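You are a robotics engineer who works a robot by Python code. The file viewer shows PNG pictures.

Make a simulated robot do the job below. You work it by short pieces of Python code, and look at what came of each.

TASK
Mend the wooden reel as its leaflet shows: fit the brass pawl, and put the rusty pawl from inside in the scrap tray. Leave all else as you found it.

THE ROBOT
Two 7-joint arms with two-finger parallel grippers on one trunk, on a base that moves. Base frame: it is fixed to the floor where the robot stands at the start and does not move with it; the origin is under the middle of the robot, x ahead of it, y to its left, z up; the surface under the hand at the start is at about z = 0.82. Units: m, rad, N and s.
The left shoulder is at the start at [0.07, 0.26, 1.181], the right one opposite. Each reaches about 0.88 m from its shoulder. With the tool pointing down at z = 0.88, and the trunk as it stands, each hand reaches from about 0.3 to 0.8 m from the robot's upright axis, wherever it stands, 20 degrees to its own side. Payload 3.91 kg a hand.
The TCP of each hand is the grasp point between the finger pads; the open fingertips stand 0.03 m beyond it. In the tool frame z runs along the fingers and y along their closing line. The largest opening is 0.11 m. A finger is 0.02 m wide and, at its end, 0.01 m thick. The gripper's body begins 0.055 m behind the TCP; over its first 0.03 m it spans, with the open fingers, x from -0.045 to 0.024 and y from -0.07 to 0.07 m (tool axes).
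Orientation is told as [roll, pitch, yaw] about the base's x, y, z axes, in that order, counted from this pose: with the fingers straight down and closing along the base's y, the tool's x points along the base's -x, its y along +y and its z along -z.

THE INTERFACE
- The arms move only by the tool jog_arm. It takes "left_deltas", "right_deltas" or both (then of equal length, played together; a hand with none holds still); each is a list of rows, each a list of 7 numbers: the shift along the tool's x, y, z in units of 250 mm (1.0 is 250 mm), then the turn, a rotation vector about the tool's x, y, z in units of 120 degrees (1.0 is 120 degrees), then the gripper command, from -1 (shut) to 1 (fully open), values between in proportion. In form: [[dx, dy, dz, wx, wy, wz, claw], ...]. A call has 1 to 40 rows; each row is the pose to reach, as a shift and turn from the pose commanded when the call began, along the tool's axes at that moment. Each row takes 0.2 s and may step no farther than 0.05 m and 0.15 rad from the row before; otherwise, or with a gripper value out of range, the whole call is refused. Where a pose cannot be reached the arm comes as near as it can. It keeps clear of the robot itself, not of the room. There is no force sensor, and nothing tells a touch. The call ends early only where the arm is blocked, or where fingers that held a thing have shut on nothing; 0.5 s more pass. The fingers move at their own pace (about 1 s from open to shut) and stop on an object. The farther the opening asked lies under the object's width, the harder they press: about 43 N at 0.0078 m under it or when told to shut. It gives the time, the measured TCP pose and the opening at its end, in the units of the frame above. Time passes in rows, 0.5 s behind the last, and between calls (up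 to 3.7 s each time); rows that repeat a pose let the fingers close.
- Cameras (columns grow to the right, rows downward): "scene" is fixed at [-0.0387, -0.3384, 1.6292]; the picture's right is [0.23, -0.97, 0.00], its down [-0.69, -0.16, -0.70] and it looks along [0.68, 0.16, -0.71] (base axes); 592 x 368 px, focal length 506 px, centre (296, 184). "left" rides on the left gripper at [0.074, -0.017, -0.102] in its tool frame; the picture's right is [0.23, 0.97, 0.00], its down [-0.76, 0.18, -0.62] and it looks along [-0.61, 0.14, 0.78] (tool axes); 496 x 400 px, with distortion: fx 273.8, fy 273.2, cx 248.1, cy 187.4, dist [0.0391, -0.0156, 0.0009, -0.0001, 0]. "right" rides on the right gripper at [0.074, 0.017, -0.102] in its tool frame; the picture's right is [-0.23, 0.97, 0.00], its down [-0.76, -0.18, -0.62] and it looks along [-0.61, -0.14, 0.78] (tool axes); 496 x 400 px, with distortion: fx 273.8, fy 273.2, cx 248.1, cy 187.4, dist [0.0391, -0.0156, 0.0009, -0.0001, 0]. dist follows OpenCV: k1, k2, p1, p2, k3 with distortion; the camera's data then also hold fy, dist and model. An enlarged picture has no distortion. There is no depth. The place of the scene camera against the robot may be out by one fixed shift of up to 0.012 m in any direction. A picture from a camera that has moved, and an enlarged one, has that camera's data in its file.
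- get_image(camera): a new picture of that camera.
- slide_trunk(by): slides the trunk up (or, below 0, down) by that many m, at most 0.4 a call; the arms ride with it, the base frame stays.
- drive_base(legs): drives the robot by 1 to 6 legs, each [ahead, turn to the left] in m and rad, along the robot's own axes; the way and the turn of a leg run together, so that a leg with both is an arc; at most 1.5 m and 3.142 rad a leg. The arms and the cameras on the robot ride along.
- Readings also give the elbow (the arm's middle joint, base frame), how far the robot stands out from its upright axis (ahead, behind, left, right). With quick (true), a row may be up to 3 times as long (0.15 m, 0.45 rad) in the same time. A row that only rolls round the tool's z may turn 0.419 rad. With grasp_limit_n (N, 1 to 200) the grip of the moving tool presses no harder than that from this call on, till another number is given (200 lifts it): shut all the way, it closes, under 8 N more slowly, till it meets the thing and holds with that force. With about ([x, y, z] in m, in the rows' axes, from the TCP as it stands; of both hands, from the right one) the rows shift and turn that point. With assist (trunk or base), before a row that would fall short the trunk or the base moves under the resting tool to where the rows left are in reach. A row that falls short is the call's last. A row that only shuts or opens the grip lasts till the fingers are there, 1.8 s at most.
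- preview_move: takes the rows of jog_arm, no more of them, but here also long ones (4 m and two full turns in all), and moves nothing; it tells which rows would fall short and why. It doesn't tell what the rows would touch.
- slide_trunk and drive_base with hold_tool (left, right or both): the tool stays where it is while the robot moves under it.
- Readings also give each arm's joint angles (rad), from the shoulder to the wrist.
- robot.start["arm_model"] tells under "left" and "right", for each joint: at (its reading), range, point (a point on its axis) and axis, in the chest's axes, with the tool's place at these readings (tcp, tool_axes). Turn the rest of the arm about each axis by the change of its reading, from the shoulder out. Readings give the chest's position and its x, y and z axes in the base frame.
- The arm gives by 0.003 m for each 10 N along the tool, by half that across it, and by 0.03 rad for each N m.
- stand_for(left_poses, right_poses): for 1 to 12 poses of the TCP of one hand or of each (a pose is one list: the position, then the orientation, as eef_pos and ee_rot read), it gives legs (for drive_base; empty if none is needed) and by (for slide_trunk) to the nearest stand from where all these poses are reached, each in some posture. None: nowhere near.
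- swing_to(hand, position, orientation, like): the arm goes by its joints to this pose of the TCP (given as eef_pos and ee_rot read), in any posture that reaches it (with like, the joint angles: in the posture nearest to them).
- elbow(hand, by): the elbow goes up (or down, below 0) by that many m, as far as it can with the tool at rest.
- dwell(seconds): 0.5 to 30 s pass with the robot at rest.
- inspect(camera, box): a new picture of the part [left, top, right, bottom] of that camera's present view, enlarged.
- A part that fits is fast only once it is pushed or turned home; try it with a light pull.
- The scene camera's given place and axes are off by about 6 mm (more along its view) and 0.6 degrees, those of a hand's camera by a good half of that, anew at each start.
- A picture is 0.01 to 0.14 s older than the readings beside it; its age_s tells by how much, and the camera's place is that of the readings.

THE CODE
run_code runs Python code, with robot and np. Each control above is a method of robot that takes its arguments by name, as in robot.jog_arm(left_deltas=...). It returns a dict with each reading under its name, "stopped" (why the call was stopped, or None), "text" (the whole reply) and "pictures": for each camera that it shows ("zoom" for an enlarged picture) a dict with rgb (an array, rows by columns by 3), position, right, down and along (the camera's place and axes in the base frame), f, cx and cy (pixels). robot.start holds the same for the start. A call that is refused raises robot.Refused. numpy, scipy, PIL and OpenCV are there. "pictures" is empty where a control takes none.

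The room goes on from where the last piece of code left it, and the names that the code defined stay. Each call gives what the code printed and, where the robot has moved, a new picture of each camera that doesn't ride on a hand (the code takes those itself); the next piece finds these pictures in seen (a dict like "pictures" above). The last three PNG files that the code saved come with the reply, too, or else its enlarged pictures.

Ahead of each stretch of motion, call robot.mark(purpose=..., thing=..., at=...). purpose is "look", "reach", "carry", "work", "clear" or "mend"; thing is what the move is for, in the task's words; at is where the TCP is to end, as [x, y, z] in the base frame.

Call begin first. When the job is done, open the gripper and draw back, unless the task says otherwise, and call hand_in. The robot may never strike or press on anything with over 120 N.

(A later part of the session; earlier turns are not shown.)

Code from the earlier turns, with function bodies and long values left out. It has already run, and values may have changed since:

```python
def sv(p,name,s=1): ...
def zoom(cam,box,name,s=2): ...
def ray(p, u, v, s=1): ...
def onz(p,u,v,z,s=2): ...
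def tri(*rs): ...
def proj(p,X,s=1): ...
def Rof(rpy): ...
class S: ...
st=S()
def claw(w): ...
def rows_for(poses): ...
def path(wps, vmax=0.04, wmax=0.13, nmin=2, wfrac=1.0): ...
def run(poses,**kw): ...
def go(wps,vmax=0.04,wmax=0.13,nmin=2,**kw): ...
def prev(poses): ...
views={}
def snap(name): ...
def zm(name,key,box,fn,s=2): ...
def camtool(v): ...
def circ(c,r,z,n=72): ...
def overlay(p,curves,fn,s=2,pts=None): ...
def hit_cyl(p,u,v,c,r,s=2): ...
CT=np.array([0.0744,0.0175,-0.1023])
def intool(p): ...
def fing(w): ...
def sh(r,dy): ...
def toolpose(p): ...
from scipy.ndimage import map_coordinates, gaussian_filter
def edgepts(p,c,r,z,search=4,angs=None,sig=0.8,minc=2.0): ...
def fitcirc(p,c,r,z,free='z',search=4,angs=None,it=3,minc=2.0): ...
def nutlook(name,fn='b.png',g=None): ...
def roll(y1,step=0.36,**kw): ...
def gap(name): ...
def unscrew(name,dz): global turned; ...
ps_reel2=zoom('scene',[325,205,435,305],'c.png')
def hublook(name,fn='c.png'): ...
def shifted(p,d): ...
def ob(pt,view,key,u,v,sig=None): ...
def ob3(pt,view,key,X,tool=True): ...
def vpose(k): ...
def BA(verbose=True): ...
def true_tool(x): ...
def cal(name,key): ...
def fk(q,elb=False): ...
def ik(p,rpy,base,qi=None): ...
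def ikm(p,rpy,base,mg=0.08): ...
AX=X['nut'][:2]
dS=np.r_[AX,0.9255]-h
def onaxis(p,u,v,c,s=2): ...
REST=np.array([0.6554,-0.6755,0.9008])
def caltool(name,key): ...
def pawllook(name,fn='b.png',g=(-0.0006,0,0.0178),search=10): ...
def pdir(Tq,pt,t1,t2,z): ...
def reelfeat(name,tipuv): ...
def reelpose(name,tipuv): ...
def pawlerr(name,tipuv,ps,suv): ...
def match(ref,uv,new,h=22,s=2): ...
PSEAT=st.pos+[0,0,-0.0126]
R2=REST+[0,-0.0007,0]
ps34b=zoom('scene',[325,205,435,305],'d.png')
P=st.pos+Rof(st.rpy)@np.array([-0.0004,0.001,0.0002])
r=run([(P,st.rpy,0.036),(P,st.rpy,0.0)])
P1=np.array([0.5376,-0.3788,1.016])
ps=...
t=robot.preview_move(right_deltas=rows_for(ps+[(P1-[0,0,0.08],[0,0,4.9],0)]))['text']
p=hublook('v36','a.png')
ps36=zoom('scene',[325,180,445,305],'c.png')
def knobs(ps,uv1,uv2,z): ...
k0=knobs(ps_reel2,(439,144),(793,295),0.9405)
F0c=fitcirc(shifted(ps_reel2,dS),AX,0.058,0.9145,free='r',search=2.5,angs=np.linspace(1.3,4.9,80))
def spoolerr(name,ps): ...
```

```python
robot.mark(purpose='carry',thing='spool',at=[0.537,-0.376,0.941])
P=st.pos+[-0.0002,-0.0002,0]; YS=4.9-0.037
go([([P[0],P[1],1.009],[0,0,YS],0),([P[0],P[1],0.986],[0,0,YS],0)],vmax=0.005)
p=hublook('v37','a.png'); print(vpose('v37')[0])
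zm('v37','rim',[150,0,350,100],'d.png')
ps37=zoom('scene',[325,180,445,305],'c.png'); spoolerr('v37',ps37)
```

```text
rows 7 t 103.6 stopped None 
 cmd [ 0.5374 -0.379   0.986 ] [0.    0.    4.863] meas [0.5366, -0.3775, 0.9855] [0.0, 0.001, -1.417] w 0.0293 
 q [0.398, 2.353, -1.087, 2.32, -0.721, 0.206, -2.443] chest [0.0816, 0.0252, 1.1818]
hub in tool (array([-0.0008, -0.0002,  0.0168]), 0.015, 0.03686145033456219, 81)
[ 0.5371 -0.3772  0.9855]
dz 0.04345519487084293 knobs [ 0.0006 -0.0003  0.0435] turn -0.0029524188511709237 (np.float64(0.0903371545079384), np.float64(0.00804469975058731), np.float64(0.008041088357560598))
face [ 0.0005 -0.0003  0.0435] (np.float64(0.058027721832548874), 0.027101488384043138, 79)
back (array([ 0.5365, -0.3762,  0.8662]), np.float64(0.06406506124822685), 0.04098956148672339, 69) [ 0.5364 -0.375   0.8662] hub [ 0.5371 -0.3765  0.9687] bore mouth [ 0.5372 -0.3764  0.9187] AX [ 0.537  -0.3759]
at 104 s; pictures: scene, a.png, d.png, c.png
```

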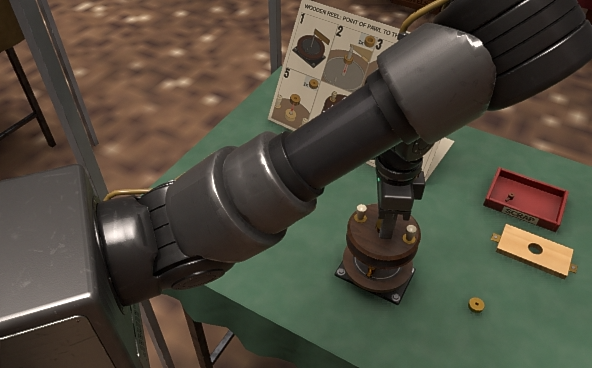

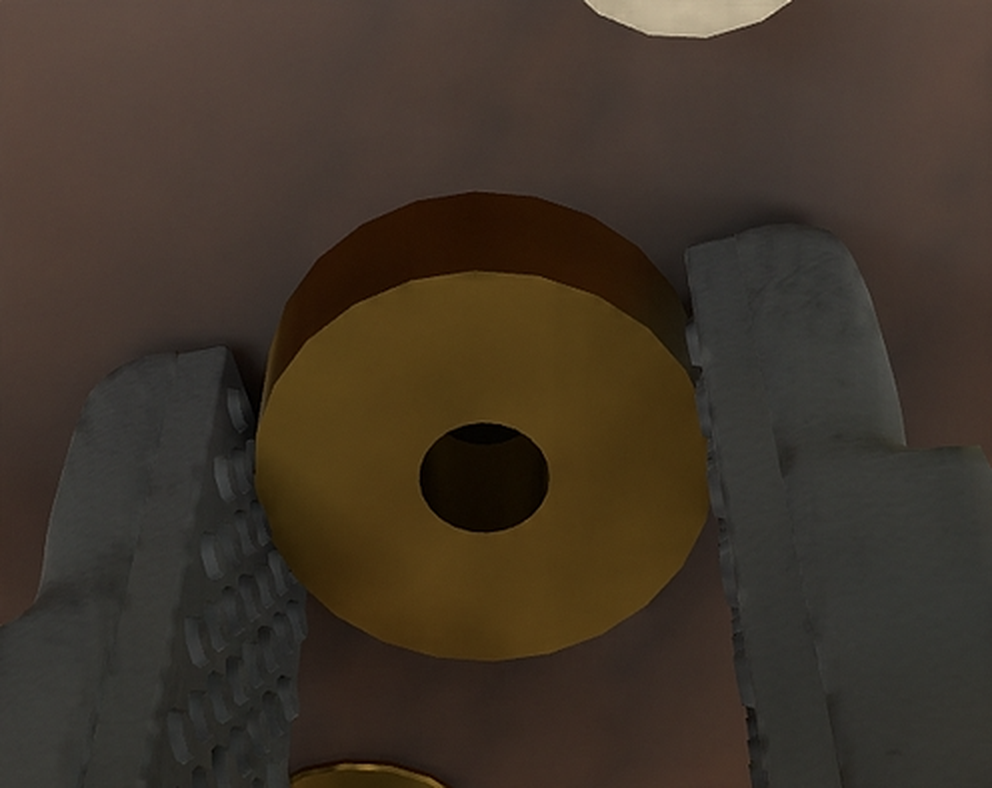

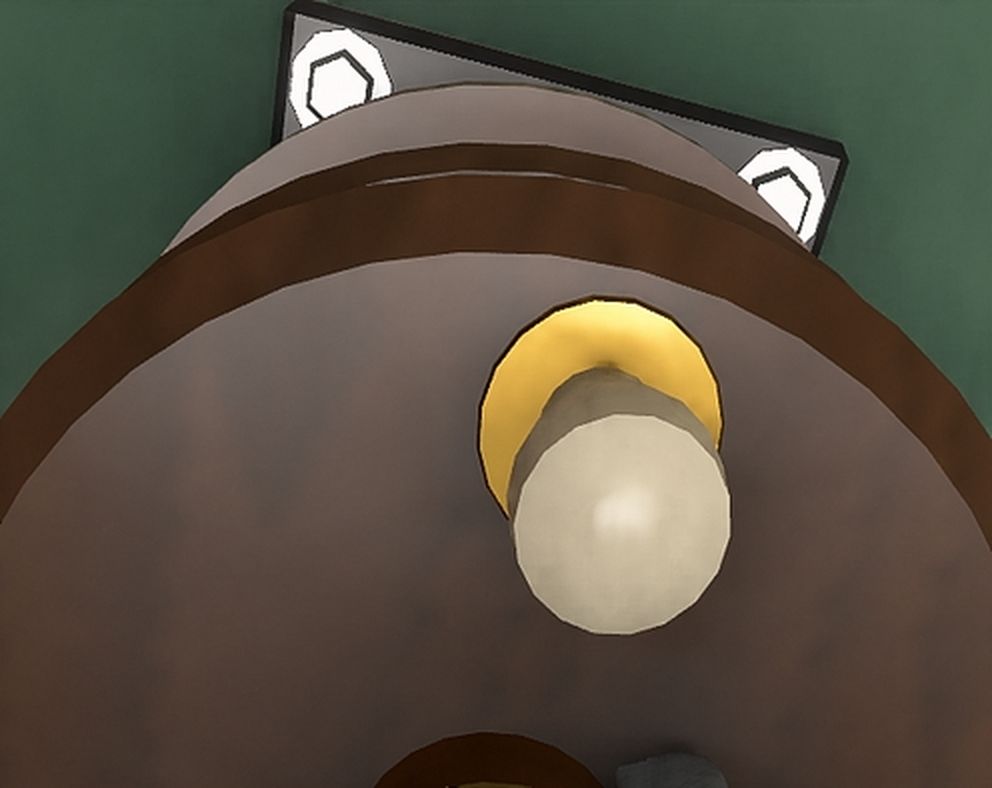

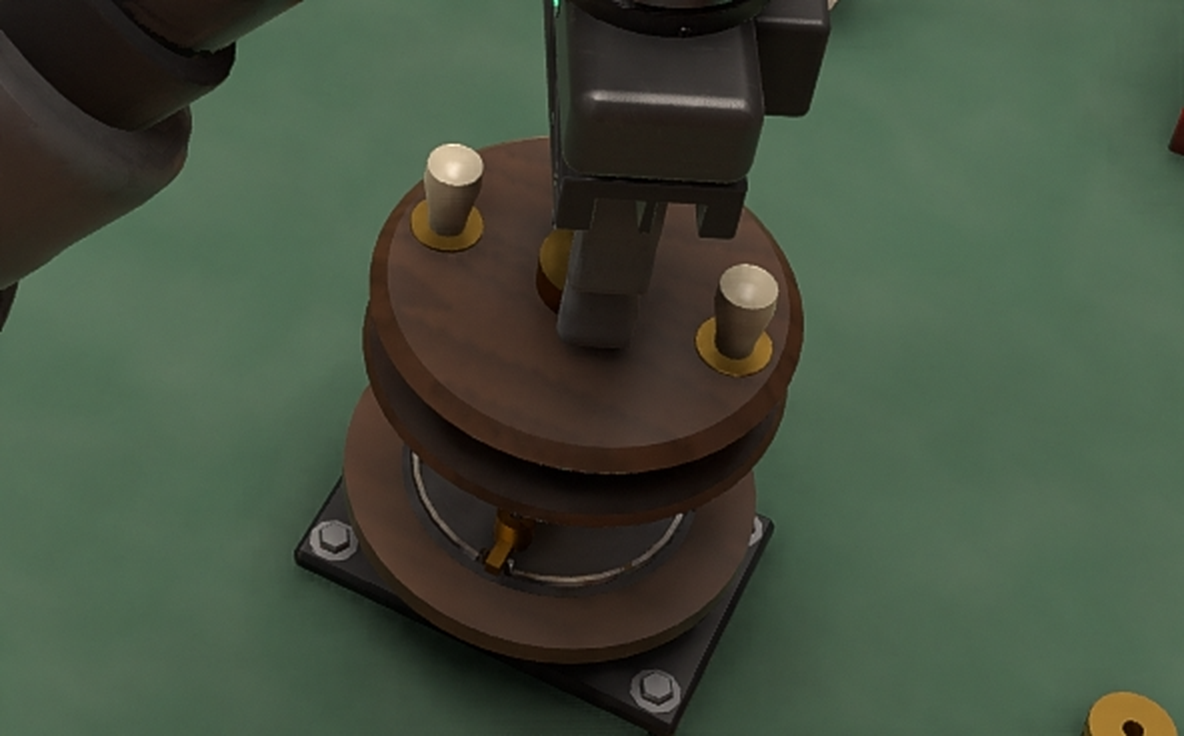

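```python
robot.mark(purpose='carry',thing='spool',at=[0.537,-0.376,0.942])
P=st.pos+[-0.0004,0.0003,0]
go([([P[0],P[1],0.975],[0,0,YS],0),([P[0],P[1],0.9402],[0,0,YS],0)],vmax=0.007)
p=hublook('v38','a.png'); print(vpose('v38')[0])
zm('v38','rim',[150,0,350,100],'d.png')
ps38=zoom('scene',[325,205,435,305],'c.png'); spoolerr('v38',ps38)
sv(views['v15']['z']['hub'],'b.png',2); sv(views['v38']['z']['hub'],'a.png',2)
```

```text
rows 8 t 105.7 stopped None 
 cmd [ 0.537  -0.3787  0.9402] [0.    0.    4.863] meas [0.5363, -0.3773, 0.9409] [0.004, -0.002, -1.418] w 0.0293 
 q [0.396, 2.243, -1.161, 2.311, -0.7, 0.08, -2.447] chest [0.0814, 0.0253, 1.1819]
hub in tool (array([-0.0007, -0.0002,  0.0167]), 0.015, 0.040017333215768176, 84)
[ 0.5372 -0.3765  0.9418]
dz -0.00010474438202701108 knobs [-0.0002  0.0005 -0.0001] turn 0.0007811191940072515 (np.float64(0.09022620570877683), np.float64(0.008062110890503371), np.float64(0.008056640917407534))
face [-0.0002  0.0004 -0.0001] (np.float64(0.0580259617942984), 0.0488538303275686, 80)
back (array([ 0.5371, -0.3777,  0.8662]), np.float64(0.06432764524527665), 0.1344557349944181, 37) [ 0.5373 -0.3762  0.8662] hub [ 0.5373 -0.3758  0.9251] bore mouth [ 0.5375 -0.3759  0.8751] AX [ 0.537  -0.3759]
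at 106 s; pictures: scene, c.png, b.png, a.png
```

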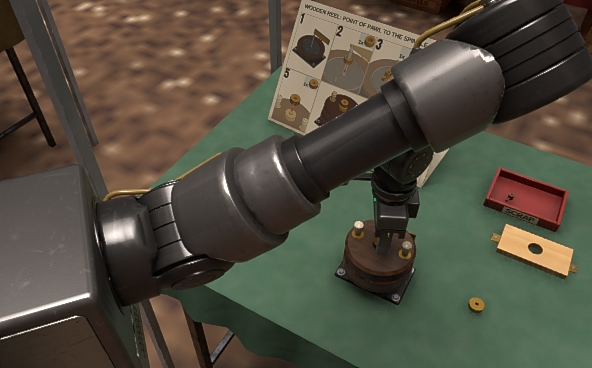

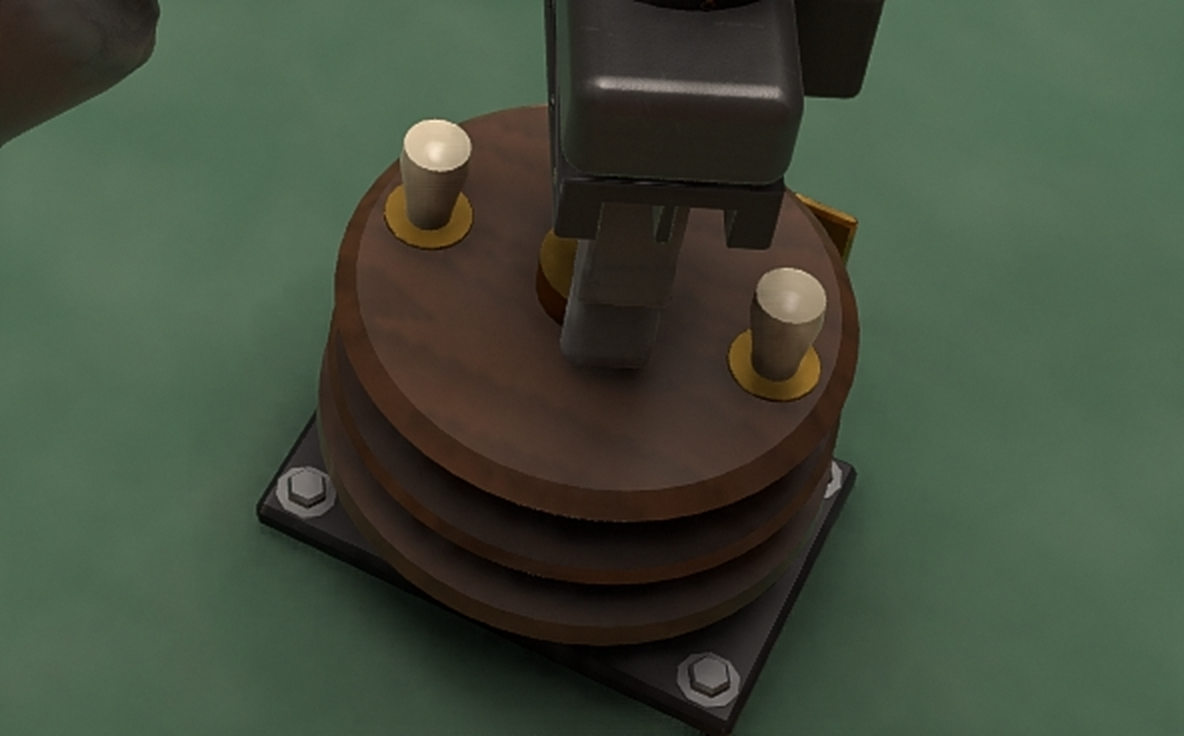

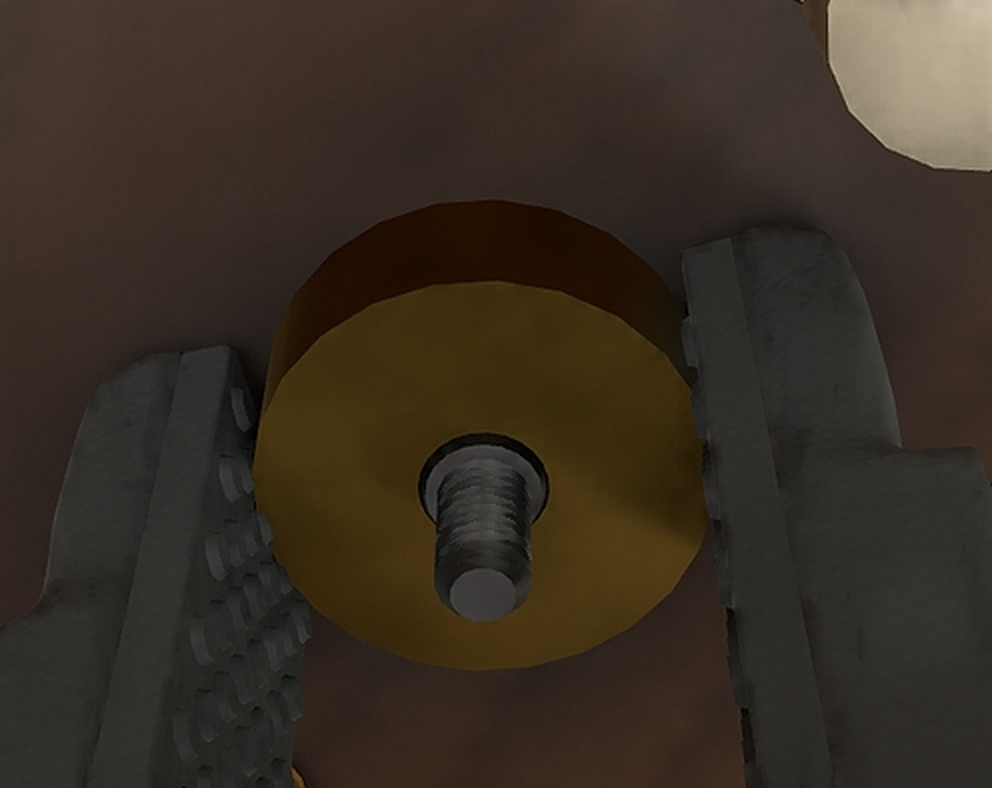

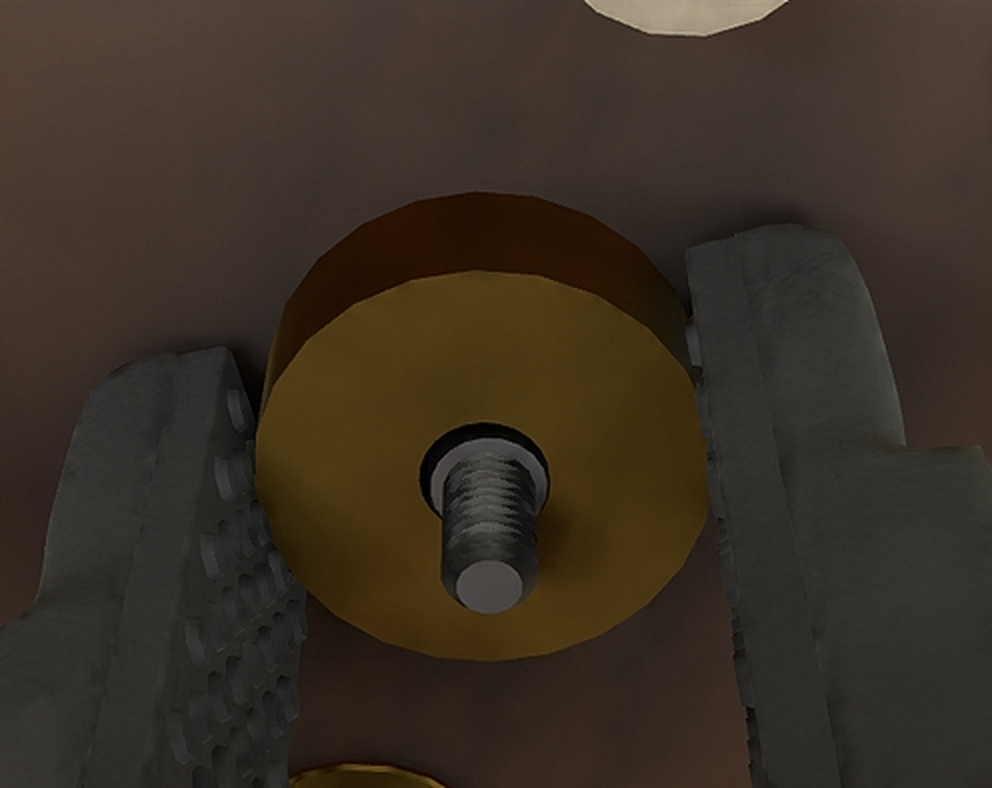

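```python
P=np.array([st.pos[0],st.pos[1],0.9422]); AXC=P[:2].copy()
robot.mark(purpose='clear',thing='spool',at=[0.537,-0.376,0.942])
run([(P,st.rpy,0.04)])
hublook('v39','a.png')
N2=np.array([0.5042,-0.5637,0.8548])
ps=path([(st.pos+[0,0,0.025],st.rpy,0.04),([0.536,-0.387,0.992],st.rpy,0.04),([0.522,-0.47,0.997],[0,0,4.88],0.04),([0.506,-0.552,0.955],[0,0,4.9],0.04),(N2+[0,0,0.03],[0,0,4.9],0.04),(N2+[0,0,0.005],[0,0,4.9],0.04)],vmax=0.036)+[(N2,[0,0,4.9],0.04)]
t=robot.preview_move(right_deltas=rows_for(ps))['text']; print(t)
assert t.startswith('every')
robot.mark(purpose='reach',thing='nut',at=[0.504,-0.561,0.8545])
run(ps)
p=nutlook('v40','b.png',g=np.array([-0.001,-0.0003,0.016])); print(vpose('v40')[0])
ps40=zoom('scene',[325,205,435,305],'c.png')
```

```text
rows 1 t 106.7 stopped None 
 cmd [ 0.537  -0.3787  0.9422] [0.    0.    4.863] meas [0.5361, -0.3768, 0.9406] [0.004, -0.001, -1.418] w 0.0404 
 q [0.396, 2.243, -1.161, 2.313, -0.698, 0.08, -2.447] chest [0.0815, 0.0253, 1.1818]
hub in tool (array([-0.0018, -0.0001,  0.0166]), 0.015, 0.02857914652850454, 90)
every row is in reach
rows 12 t 109.7 stopped None 
 cmd [ 0.5042 -0.5637  0.8548] [0.  0.  4.9] meas [0.5049, -0.561, 0.8531] [0.008, 0.005, -1.381] w 0.0404 
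 q [0.637, 2.121, -1.836, 1.77, -0.412, 0.257, -3.004] chest [0.0816, 0.0252, 1.1818]
nut in tool (array([ 0.0002, -0.0009,  0.0143]), 0.013, 0.042967762140657534, 83)
[ 0.505  -0.5616  0.8529]
at 110 s; pictures: scene, a.png, b.png, c.png
```

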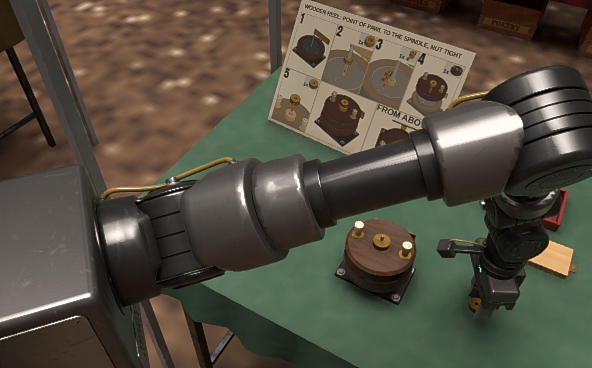

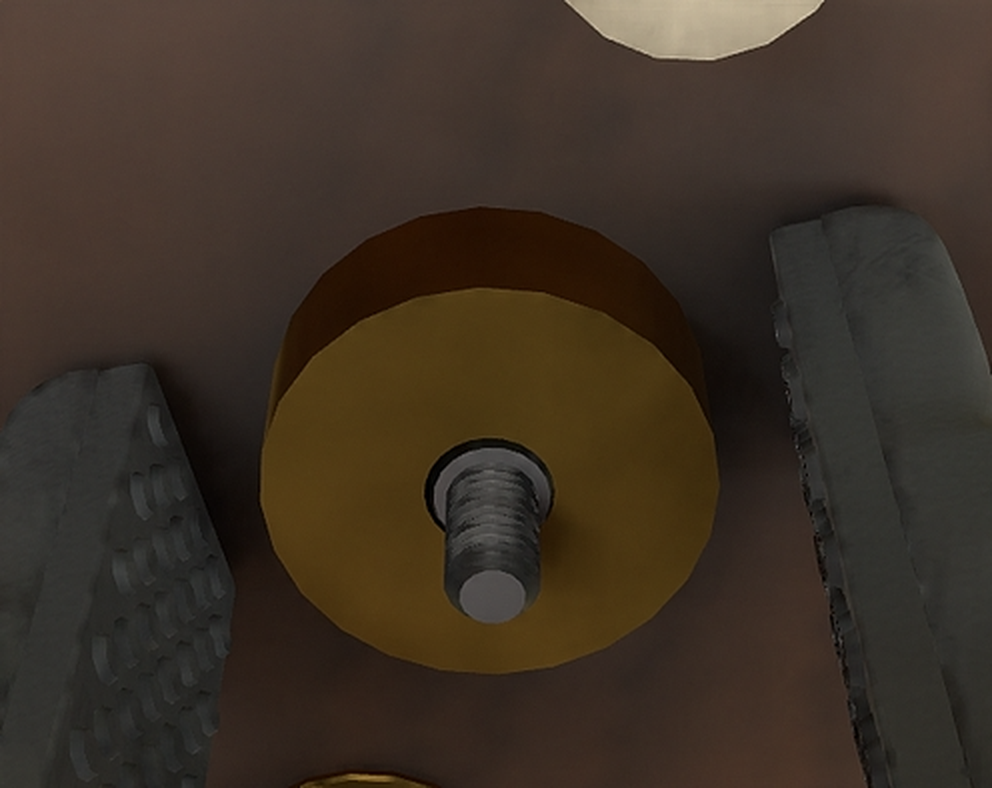

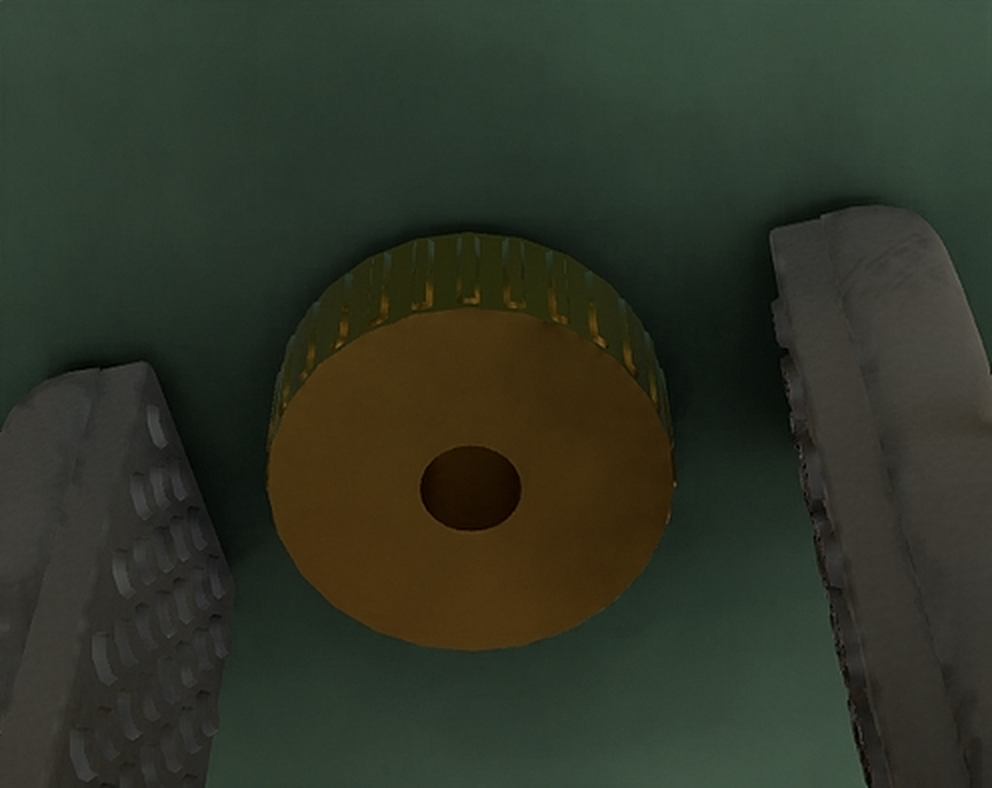

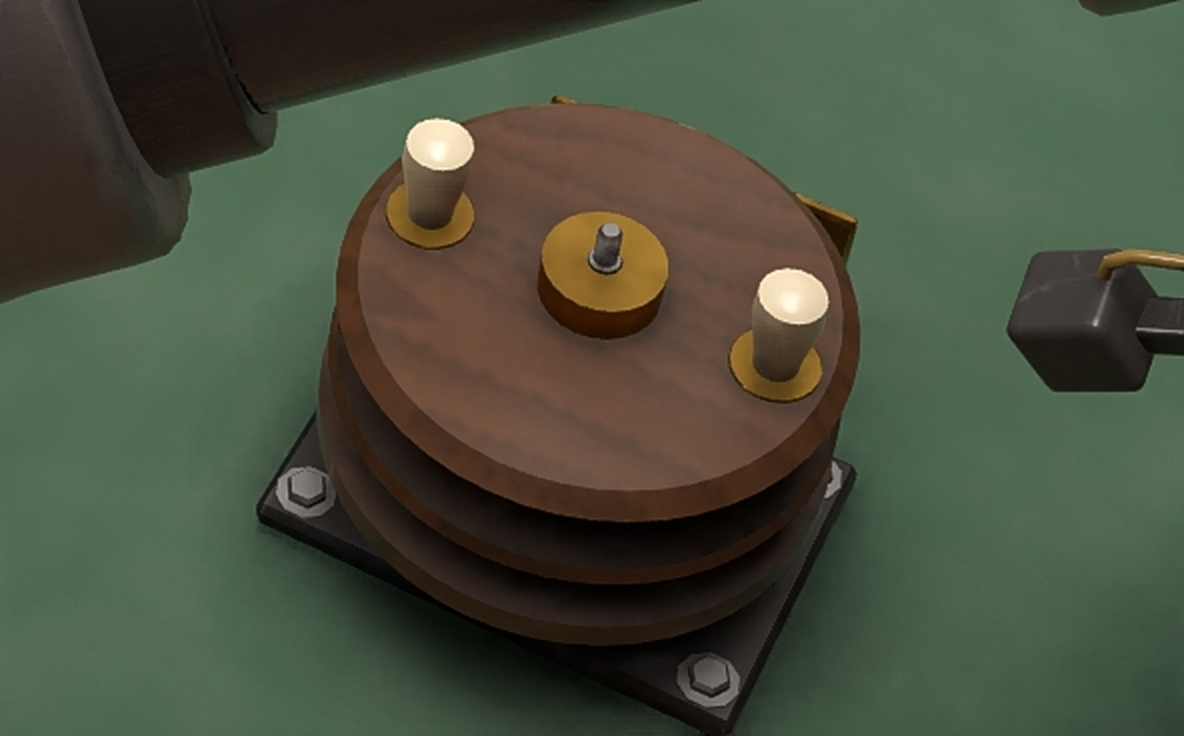

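```python
P=st.pos+Rof(st.rpy)@np.array([0.0014,-0.0006,-0.0009])
robot.mark(purpose='reach',thing='nut',at=[0.504,-0.561,0.854])
r=run([(P,[0,0,4.84],0.034),(P,[0,0,4.84],0.0)])
nutlook('v41','a.png')
assert 0.022<r['right_width']<0.027
P1=np.array([0.5373,-0.3789,0.972])
for Y0 in (5.3,5.2,5.1,5.0):
    ps=path([(st.pos+[0,0,0.03],[0,0,4.82],0),([0.507,-0.55,0.96],[0,0,4.8],0),([0.522,-0.47,1.0],[0,0,(4.75+Y0)/2],0),([0.536,-0.389,0.995],[0,0,Y0-0.04],0),(P1+[0,0,0.004],[0,0,Y0],0)],vmax=0.036)+[(P1,[0,0,Y0],0)]
    t=robot.preview_move(right_deltas=rows_for(ps+[(P1-[0,0,0.018],[0,0,y],0) for y in np.linspace(Y0+0.05,-0.35,16)]))['text']; print(Y0,t[:150])
    if t.startswith('every'): break
assert t.startswith('every')
robot.mark(purpose='carry',thing='nut',at=[0.537,-0.376,0.96])
run(ps)
p=nutlook('v42','a.png'); sv(p,'b.png',2); print(vpose('v42')[0])
ps42=zoom('scene',[325,205,435,305],'c.png')
```

```text
rows 2 t 110.4 stopped None 
 cmd [ 0.5033 -0.5624  0.8557] [0.   0.   4.84] meas [0.5047, -0.5588, 0.8548] [0.007, 0.005, -1.438] w 0.0245 
 q [0.642, 2.126, -1.831, 1.777, -0.422, 0.253, -2.948] chest [0.0816, 0.0252, 1.1818]
nut in tool (array([-0.0011, -0.0002,  0.0156]), 0.013, 0.040237889398705116, 76)
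5.3 every row is in reach
rows 11 t 113.1 stopped None 
 cmd [ 0.5373 -0.3789  0.972 ] [0.  0.  5.3] meas [0.5365, -0.3767, 0.9713] [0.0, -0.001, -0.982] w 0.0245 
 q [0.305, 2.347, -1.122, 2.321, -0.611, 0.159, -2.878] chest [0.0812, 0.0236, 1.1833]
nut in tool (array([-0.0011, -0.0002,  0.0157]), 0.013, 0.03974845702203397, 81)
[ 0.5363 -0.3768  0.9715]
at 113 s; pictures: scene, a.png, b.png, c.png
```

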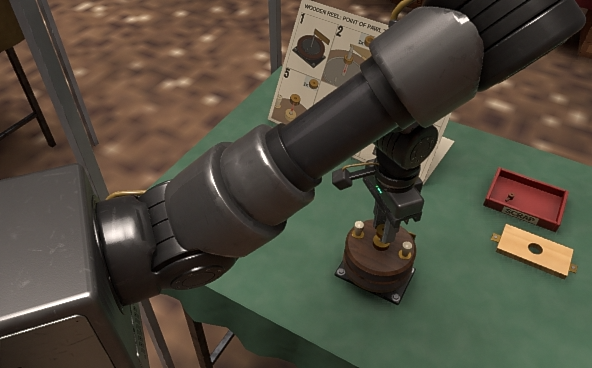

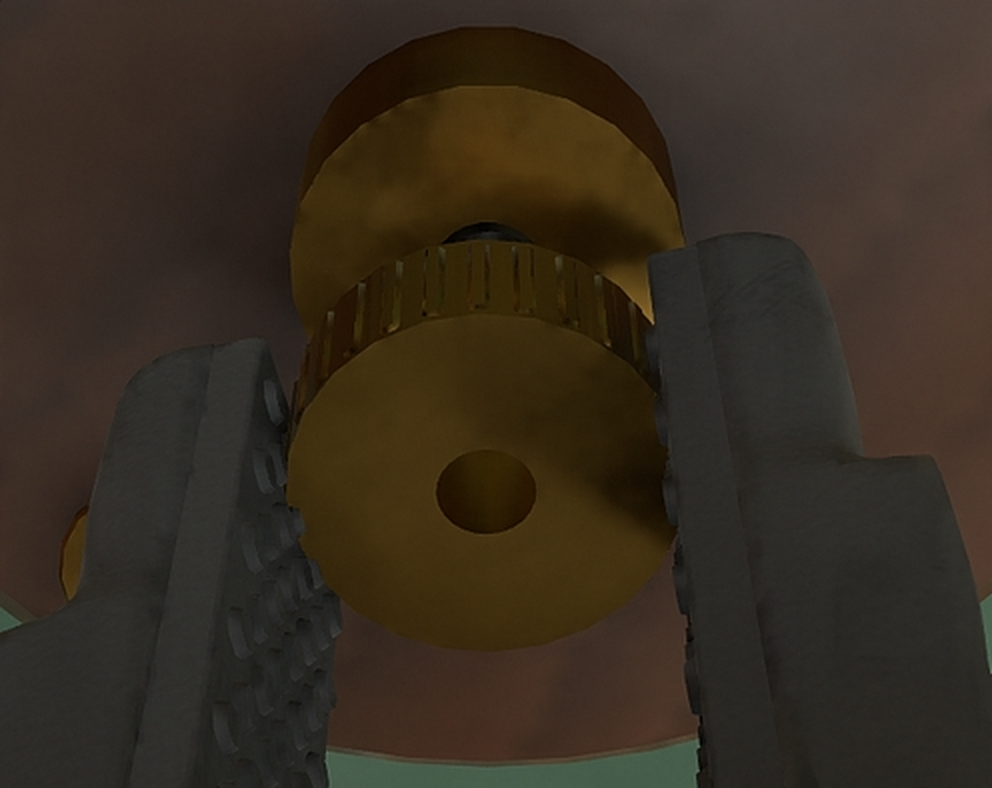

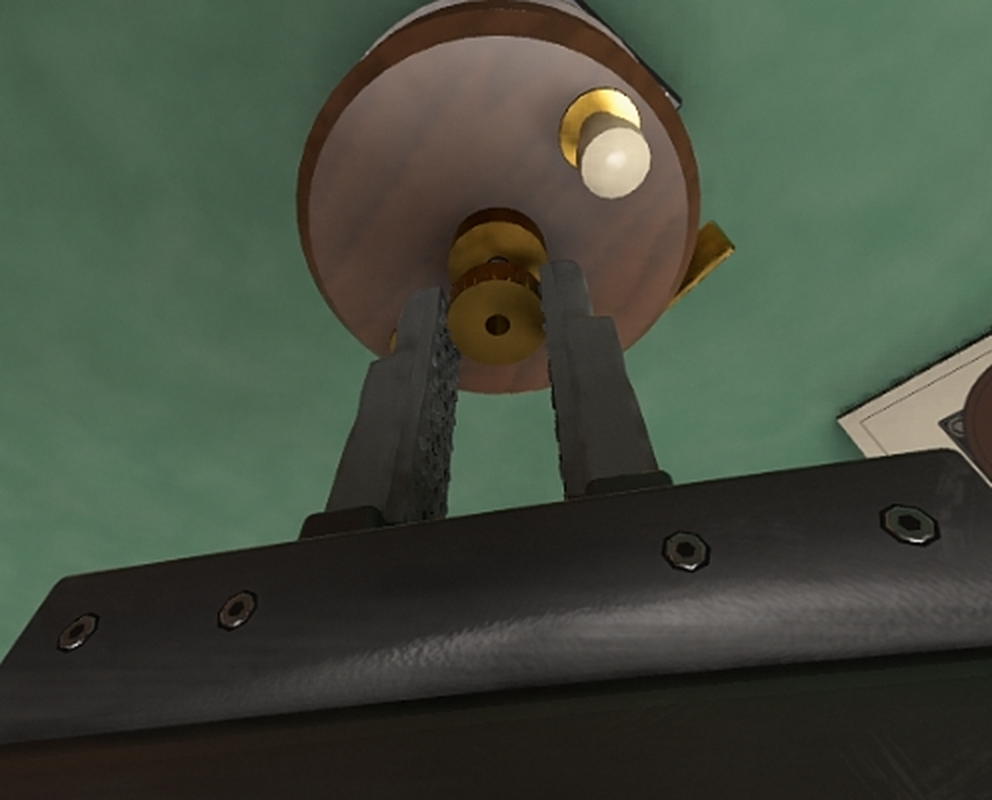

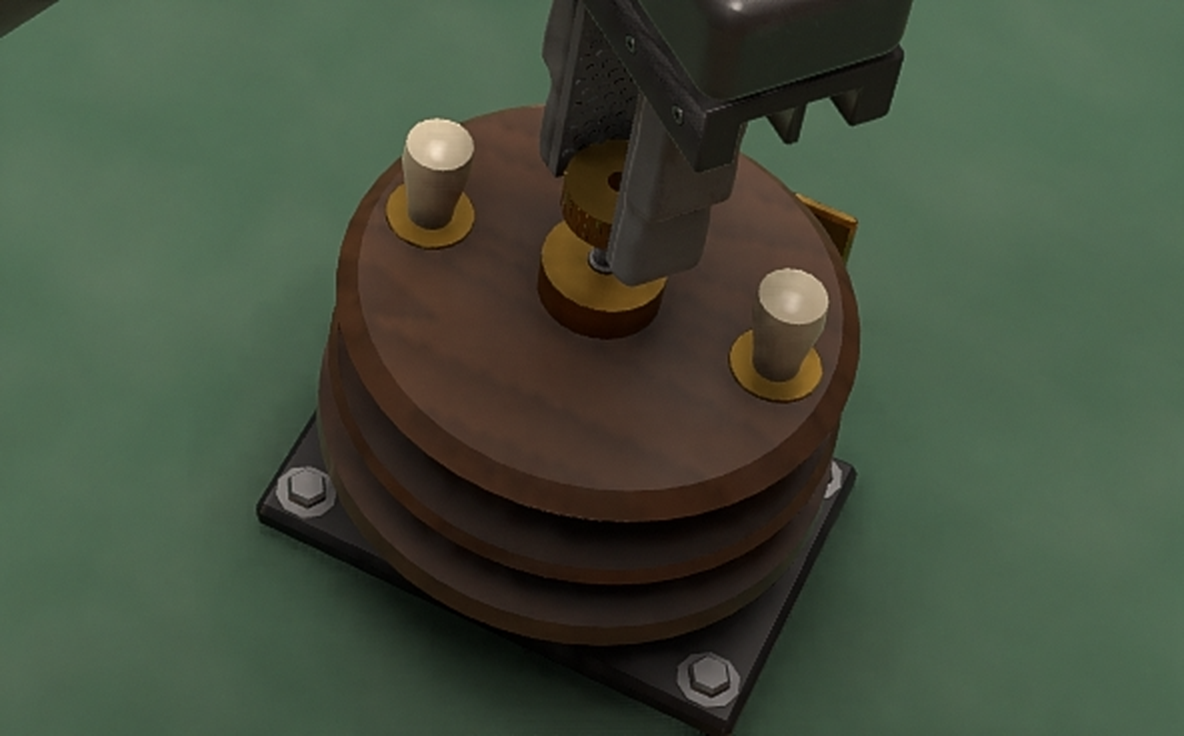

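```python
def nuterr(name,ps=None):
    Wn=cal(name,'nut'); t,R=vpose(name); n=t+R@true_tool(nutlook.g); a0=np.arctan2(*(Wn['position'][:2]-AX)[::-1])
    h=fitcirc(Wn,AX,0.015,0.9252,search=8,angs=a0+np.linspace(-1.6,1.6,90)); h2=fitcirc(Wn,AX,0.015,0.9252,free='r',search=8,angs=a0+np.linspace(-1.6,1.6,90))
    f=fitcirc(cal(name,'full'),AX,0.058,0.9145,search=2)
    print('nut',n,'\nhub',h,'\nhub z fixed',h2,'\nface',f)
    if ps is not None:
        Sx=shifted(ps,dS); s=fitcirc(Sx,AX,0.013,n[2]-0.0003,free=None,search=3,angs=np.linspace(0.4,2.6,60)); hs=fitcirc(shifted(ps40,dS),AX,0.015,0.9252,free='r',search=3); print('scene nut',s,'hub',hs)
nuterr('v42',ps42)
```

```text
nut [ 0.5364 -0.3765  0.9557] 
hub (array([ 0.5365, -0.3764,  0.9257]), 0.015, 0.038883244094532754, 85) 
hub z fixed (array([ 0.5365, -0.3766,  0.9252]), np.float64(0.015049353271867655), 0.038802342137203225, 85) 
face (array([ 0.5364, -0.3763,  0.9152]), 0.058, 0.09143725881712722, 68)
scene nut (array([ 0.537 , -0.3761,  0.9554]), 0.013, 0.21988767683380622, 51) hub (array([ 0.5375, -0.3759,  0.9252]), np.float64(0.015043537077682665), 0.059730792322508844, 90)
at 113 s; pictures: none, as the robot has not moved
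```

```python
NC=st.pos[:2]+[0.0002,0.0001]
robot.mark(purpose='carry',thing='nut',at=[0.537,-0.376,0.96])
go([([*NC,0.9583],st.rpy,0)],vmax=0.004)
p=nutlook('v43','a.png'); print(vpose('v43')[0],gap('v43'))
```

```text
rows 4 t 114.2 stopped None 
 cmd [ 0.5375 -0.3788  0.9583] [0.  0.  5.3] meas [0.5374, -0.3766, 0.96] [0.004, 0.0, -0.986] w 0.0245 
 q [0.304, 2.314, -1.138, 2.314, -0.606, 0.129, -2.88] chest [0.0812, 0.0236, 1.1833]
nut in tool (array([-0.0013, -0.0002,  0.0161]), 0.013, 0.03817059459475681, 80)
[ 0.5371 -0.3762  0.9598] (np.float64(18.75), np.float64(29.7))
at 114 s; pictures: scene, a.png
```

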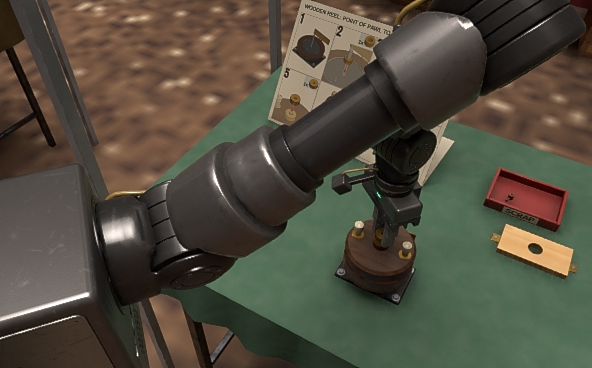

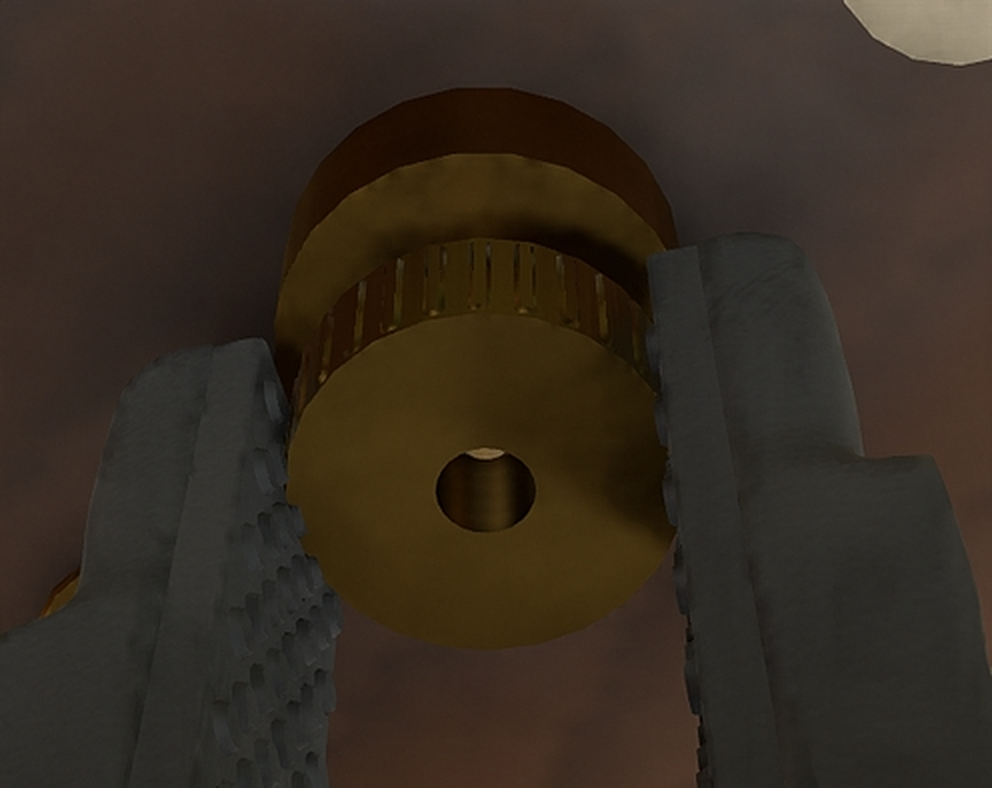

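```python
robot.mark(purpose='work',thing='nut',at=[0.537,-0.376,0.959])
P=st.pos+[0,0,-0.0008]
run([(P,[0,0,5.2],0)]+[(P,[0,0,y],0) for y in list(np.linspace(4.95,-0.17,15))+[-0.35]])
back=5.65
p=nutlook('v44','a.png'); print(vpose('v44')[0],gap('v44'))
```

```text
rows 17 t 118.1 stopped None 
 cmd [ 0.5375 -0.3788  0.9575] [ 0.    0.   -0.35] meas [0.5371, -0.3758, 0.9593] [0.0, -0.002, -0.352] w 0.0245 
 q [0.304, 2.314, -1.138, 2.316, -0.606, 0.126, 2.773] chest [0.0813, 0.0236, 1.1831]
nut in tool (array([-0.0013, -0.0002,  0.0161]), 0.013, 0.017356261174199944, 79)
[ 0.5372 -0.3761  0.9595] (np.float64(18.1), np.float64(29.05))
at 118 s; pictures: scene, a.png
```

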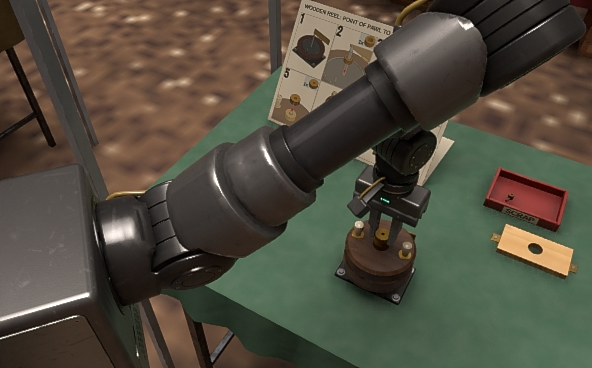

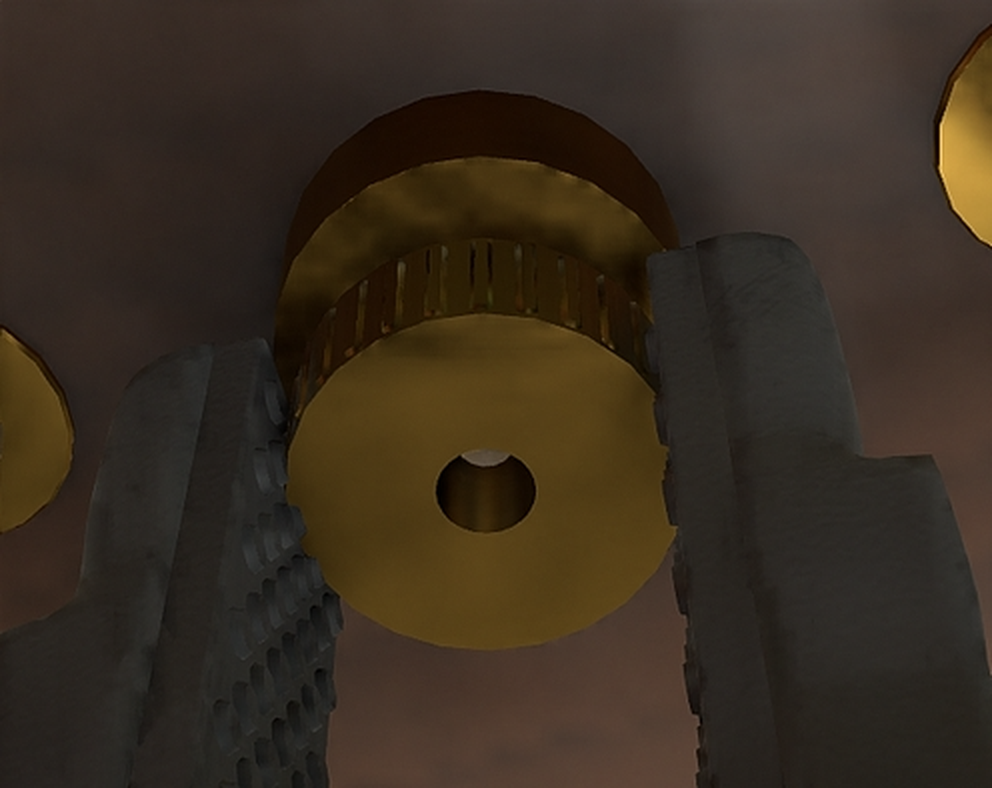

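```python
def depth(name):
    Tq=intool(views[name]['z']['nut']); n=fitcirc(Tq,[-0.001,-0.0003],0.013,0.016,search=10)[0]
    hc=fitcirc(Tq,n,0.0032,n[2],free='r',search=2,angs=np.arctan2(CT[1],CT[0])+np.linspace(0.9,2*np.pi-0.9,70))[0]
    im=gaussian_filter(Tq['rgb'].astype(float),(0.7,0.7,0))
    a=np.arctan2(CT[1],CT[0])+np.pi+np.linspace(-0.5,0.5,25); ds=np.arange(0.001,0.009,0.00002); pr=[]
    for d in ds:
        uv=proj(Tq,np.c_[hc[0]+0.002*np.cos(a),hc[1]+0.002*np.sin(a),0*a+hc[2]+d]); pr.append(map_coordinates(im[...,2],[uv[:,1]-.5,uv[:,0]-.5],order=1).mean())
    g=gaussian_filter(np.gradient(np.array(pr)),8); return round(float(ds[g.argmax()]*1000),2)
print({k:depth(k) for k in('v2','v3','v4','v5','v6','v7','v8','v9','v43','v44')})
def screw(name,z,yend=-0.35,ystart=5.3,step=0.37):
    global back
    P=np.array([*NC,z])
    robot.mark(purpose='reach',thing='nut',at=[0.537,-0.376,z])
    run([(P,st.rpy,0.034)])
    roll(ystart,step=0.41)
    r=run([(P,st.rpy,0.0)])
    assert 0.022<r['right_width']<0.027
    nutlook(name+'a','a.png')
    robot.mark(purpose='work',thing='nut',at=[0.537,-0.376,z-0.001])
    P2=P-[0,0,0.0012]; n=int(np.ceil((ystart-0.3-yend-0.15)/step))+1
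    run([(P2,[0,0,ystart-0.1],0)]+[(P2,[0,0,y],0) for y in list(np.linspace(ystart-0.3,yend+0.15,n))+[yend]])
    back+=ystart-yend
    nutlook(name,'b.png'); print('gap',gap(name),'depth',depth(name+'a'),depth(name),'turns',back/2/np.pi)
screw('v45',0.9593)
assert depth('v45')<depth('v44')-0.5
screw('v46',0.9585)
```

```text
{'v2': 3.04, 'v3': 3.06, 'v4': 3.28, 'v5': 3.94, 'v6': 3.98, 'v7': 4.84, 'v8': 5.74, 'v9': 6.6, 'v43': 7.04, 'v44': 6.18}
rows 1 t 119.0 stopped None 
 cmd [ 0.5375 -0.3788  0.9593] [ 0.    0.   -0.35] meas [0.5372, -0.3757, 0.9592] [0.002, 0.0, -0.346] w 0.0341 
 q [0.304, 2.314, -1.138, 2.316, -0.606, 0.126, 2.766] chest [0.0816, 0.0233, 1.1831]
rows 15 t 122.5 stopped None 
 cmd [ 0.5375 -0.3788  0.9593] [0.  0.  5.3] meas [0.5369, -0.3767, 0.9588] [0.01, -0.001, -0.98] w 0.0341 
 q [0.318, 2.318, -1.147, 2.318, -0.607, 0.129, -2.889] chest [0.0824, 0.0246, 1.1805]
rows 1 t 123.3 stopped None 
 cmd [ 0.5375 -0.3788  0.9593] [0.  0.  5.3] meas [0.5376, -0.3771, 0.9599] [0.007, 0.002, -0.977] w 0.0245 
 q [0.318, 2.316, -1.145, 2.316, -0.609, 0.131, -2.89] chest [0.0826, 0.0249, 1.1805]
nut in tool (array([-0.001 , -0.0002,  0.0161]), 0.013, 0.03848302441602017, 82)
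rows 18 t 127.3 stopped None 
 cmd [ 0.5375 -0.3788  0.9581] [ 0.    0.   -0.35] meas [0.5376, -0.3762, 0.9581] [0.004, -0.005, -0.351] w 0.0244 
 q [0.297, 2.318, -1.143, 2.321, -0.592, 0.117, 2.77] chest [0.0817, 0.0244, 1.1822]
nut in tool (array([-0.0013, -0.0003,  0.0164]), 0.013, 0.03736343889114077, 82)
gap (np.float64(17.35), np.float64(28.6)) depth 6.14 5.3 turns 1.7984508569384174
rows 1 t 128.1 stopped None 
 cmd [ 0.5375 -0.3788  0.9585] [ 0.    0.   -0.35] meas [0.5375, -0.3763, 0.958] [0.002, -0.004, -0.345] w 0.0335 
 q [0.297, 2.316, -1.145, 2.318, -0.592, 0.122, 2.763] chest [0.0815, 0.0247, 1.1822]
rows 15 t 131.6 stopped None 
 cmd [ 0.5375 -0.3788  0.9585] [0.  0.  5.3] meas [0.5369, -0.3755, 0.9594] [0.003, -0.001, -0.981] w 0.0335 
 q [0.318, 2.313, -1.138, 2.316, -0.618, 0.129, -2.883] chest [0.0813, 0.0246, 1.1819]
rows 1 t 132.4 stopped None 
 cmd [ 0.5375 -0.3788  0.9585] [0.  0.  5.3] meas [0.5369, -0.3756, 0.9592] [0.001, 0.001, -0.981] w 0.0246 
 q [0.316, 2.313, -1.138, 2.316, -0.618, 0.129, -2.882] chest [0.0814, 0.0244, 1.1819]
nut in tool (array([-0.0013, -0.0002,  0.0171]), 0.013, 0.026896492861221664, 80)
rows 18 t 136.4 stopped None 
 cmd [ 0.5375 -0.3788  0.9573] [ 0.    0.   -0.35] meas [0.5367, -0.3765, 0.9587] [0.003, -0.001, -0.35] w 0.0246 
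 q [0.312, 2.313, -1.14, 2.316, -0.611, 0.127, 2.77] chest [0.0828, 0.0249, 1.1821]
nut in tool (array([-0.0013, -0.0003,  0.0171]), 0.013, 0.02052831373899021, 79)
gap (np.float64(16.4), np.float64(27.45)) depth 5.26 4.38 turns 2.697676285407626
at 136 s; pictures: scene, a.png, b.png
```

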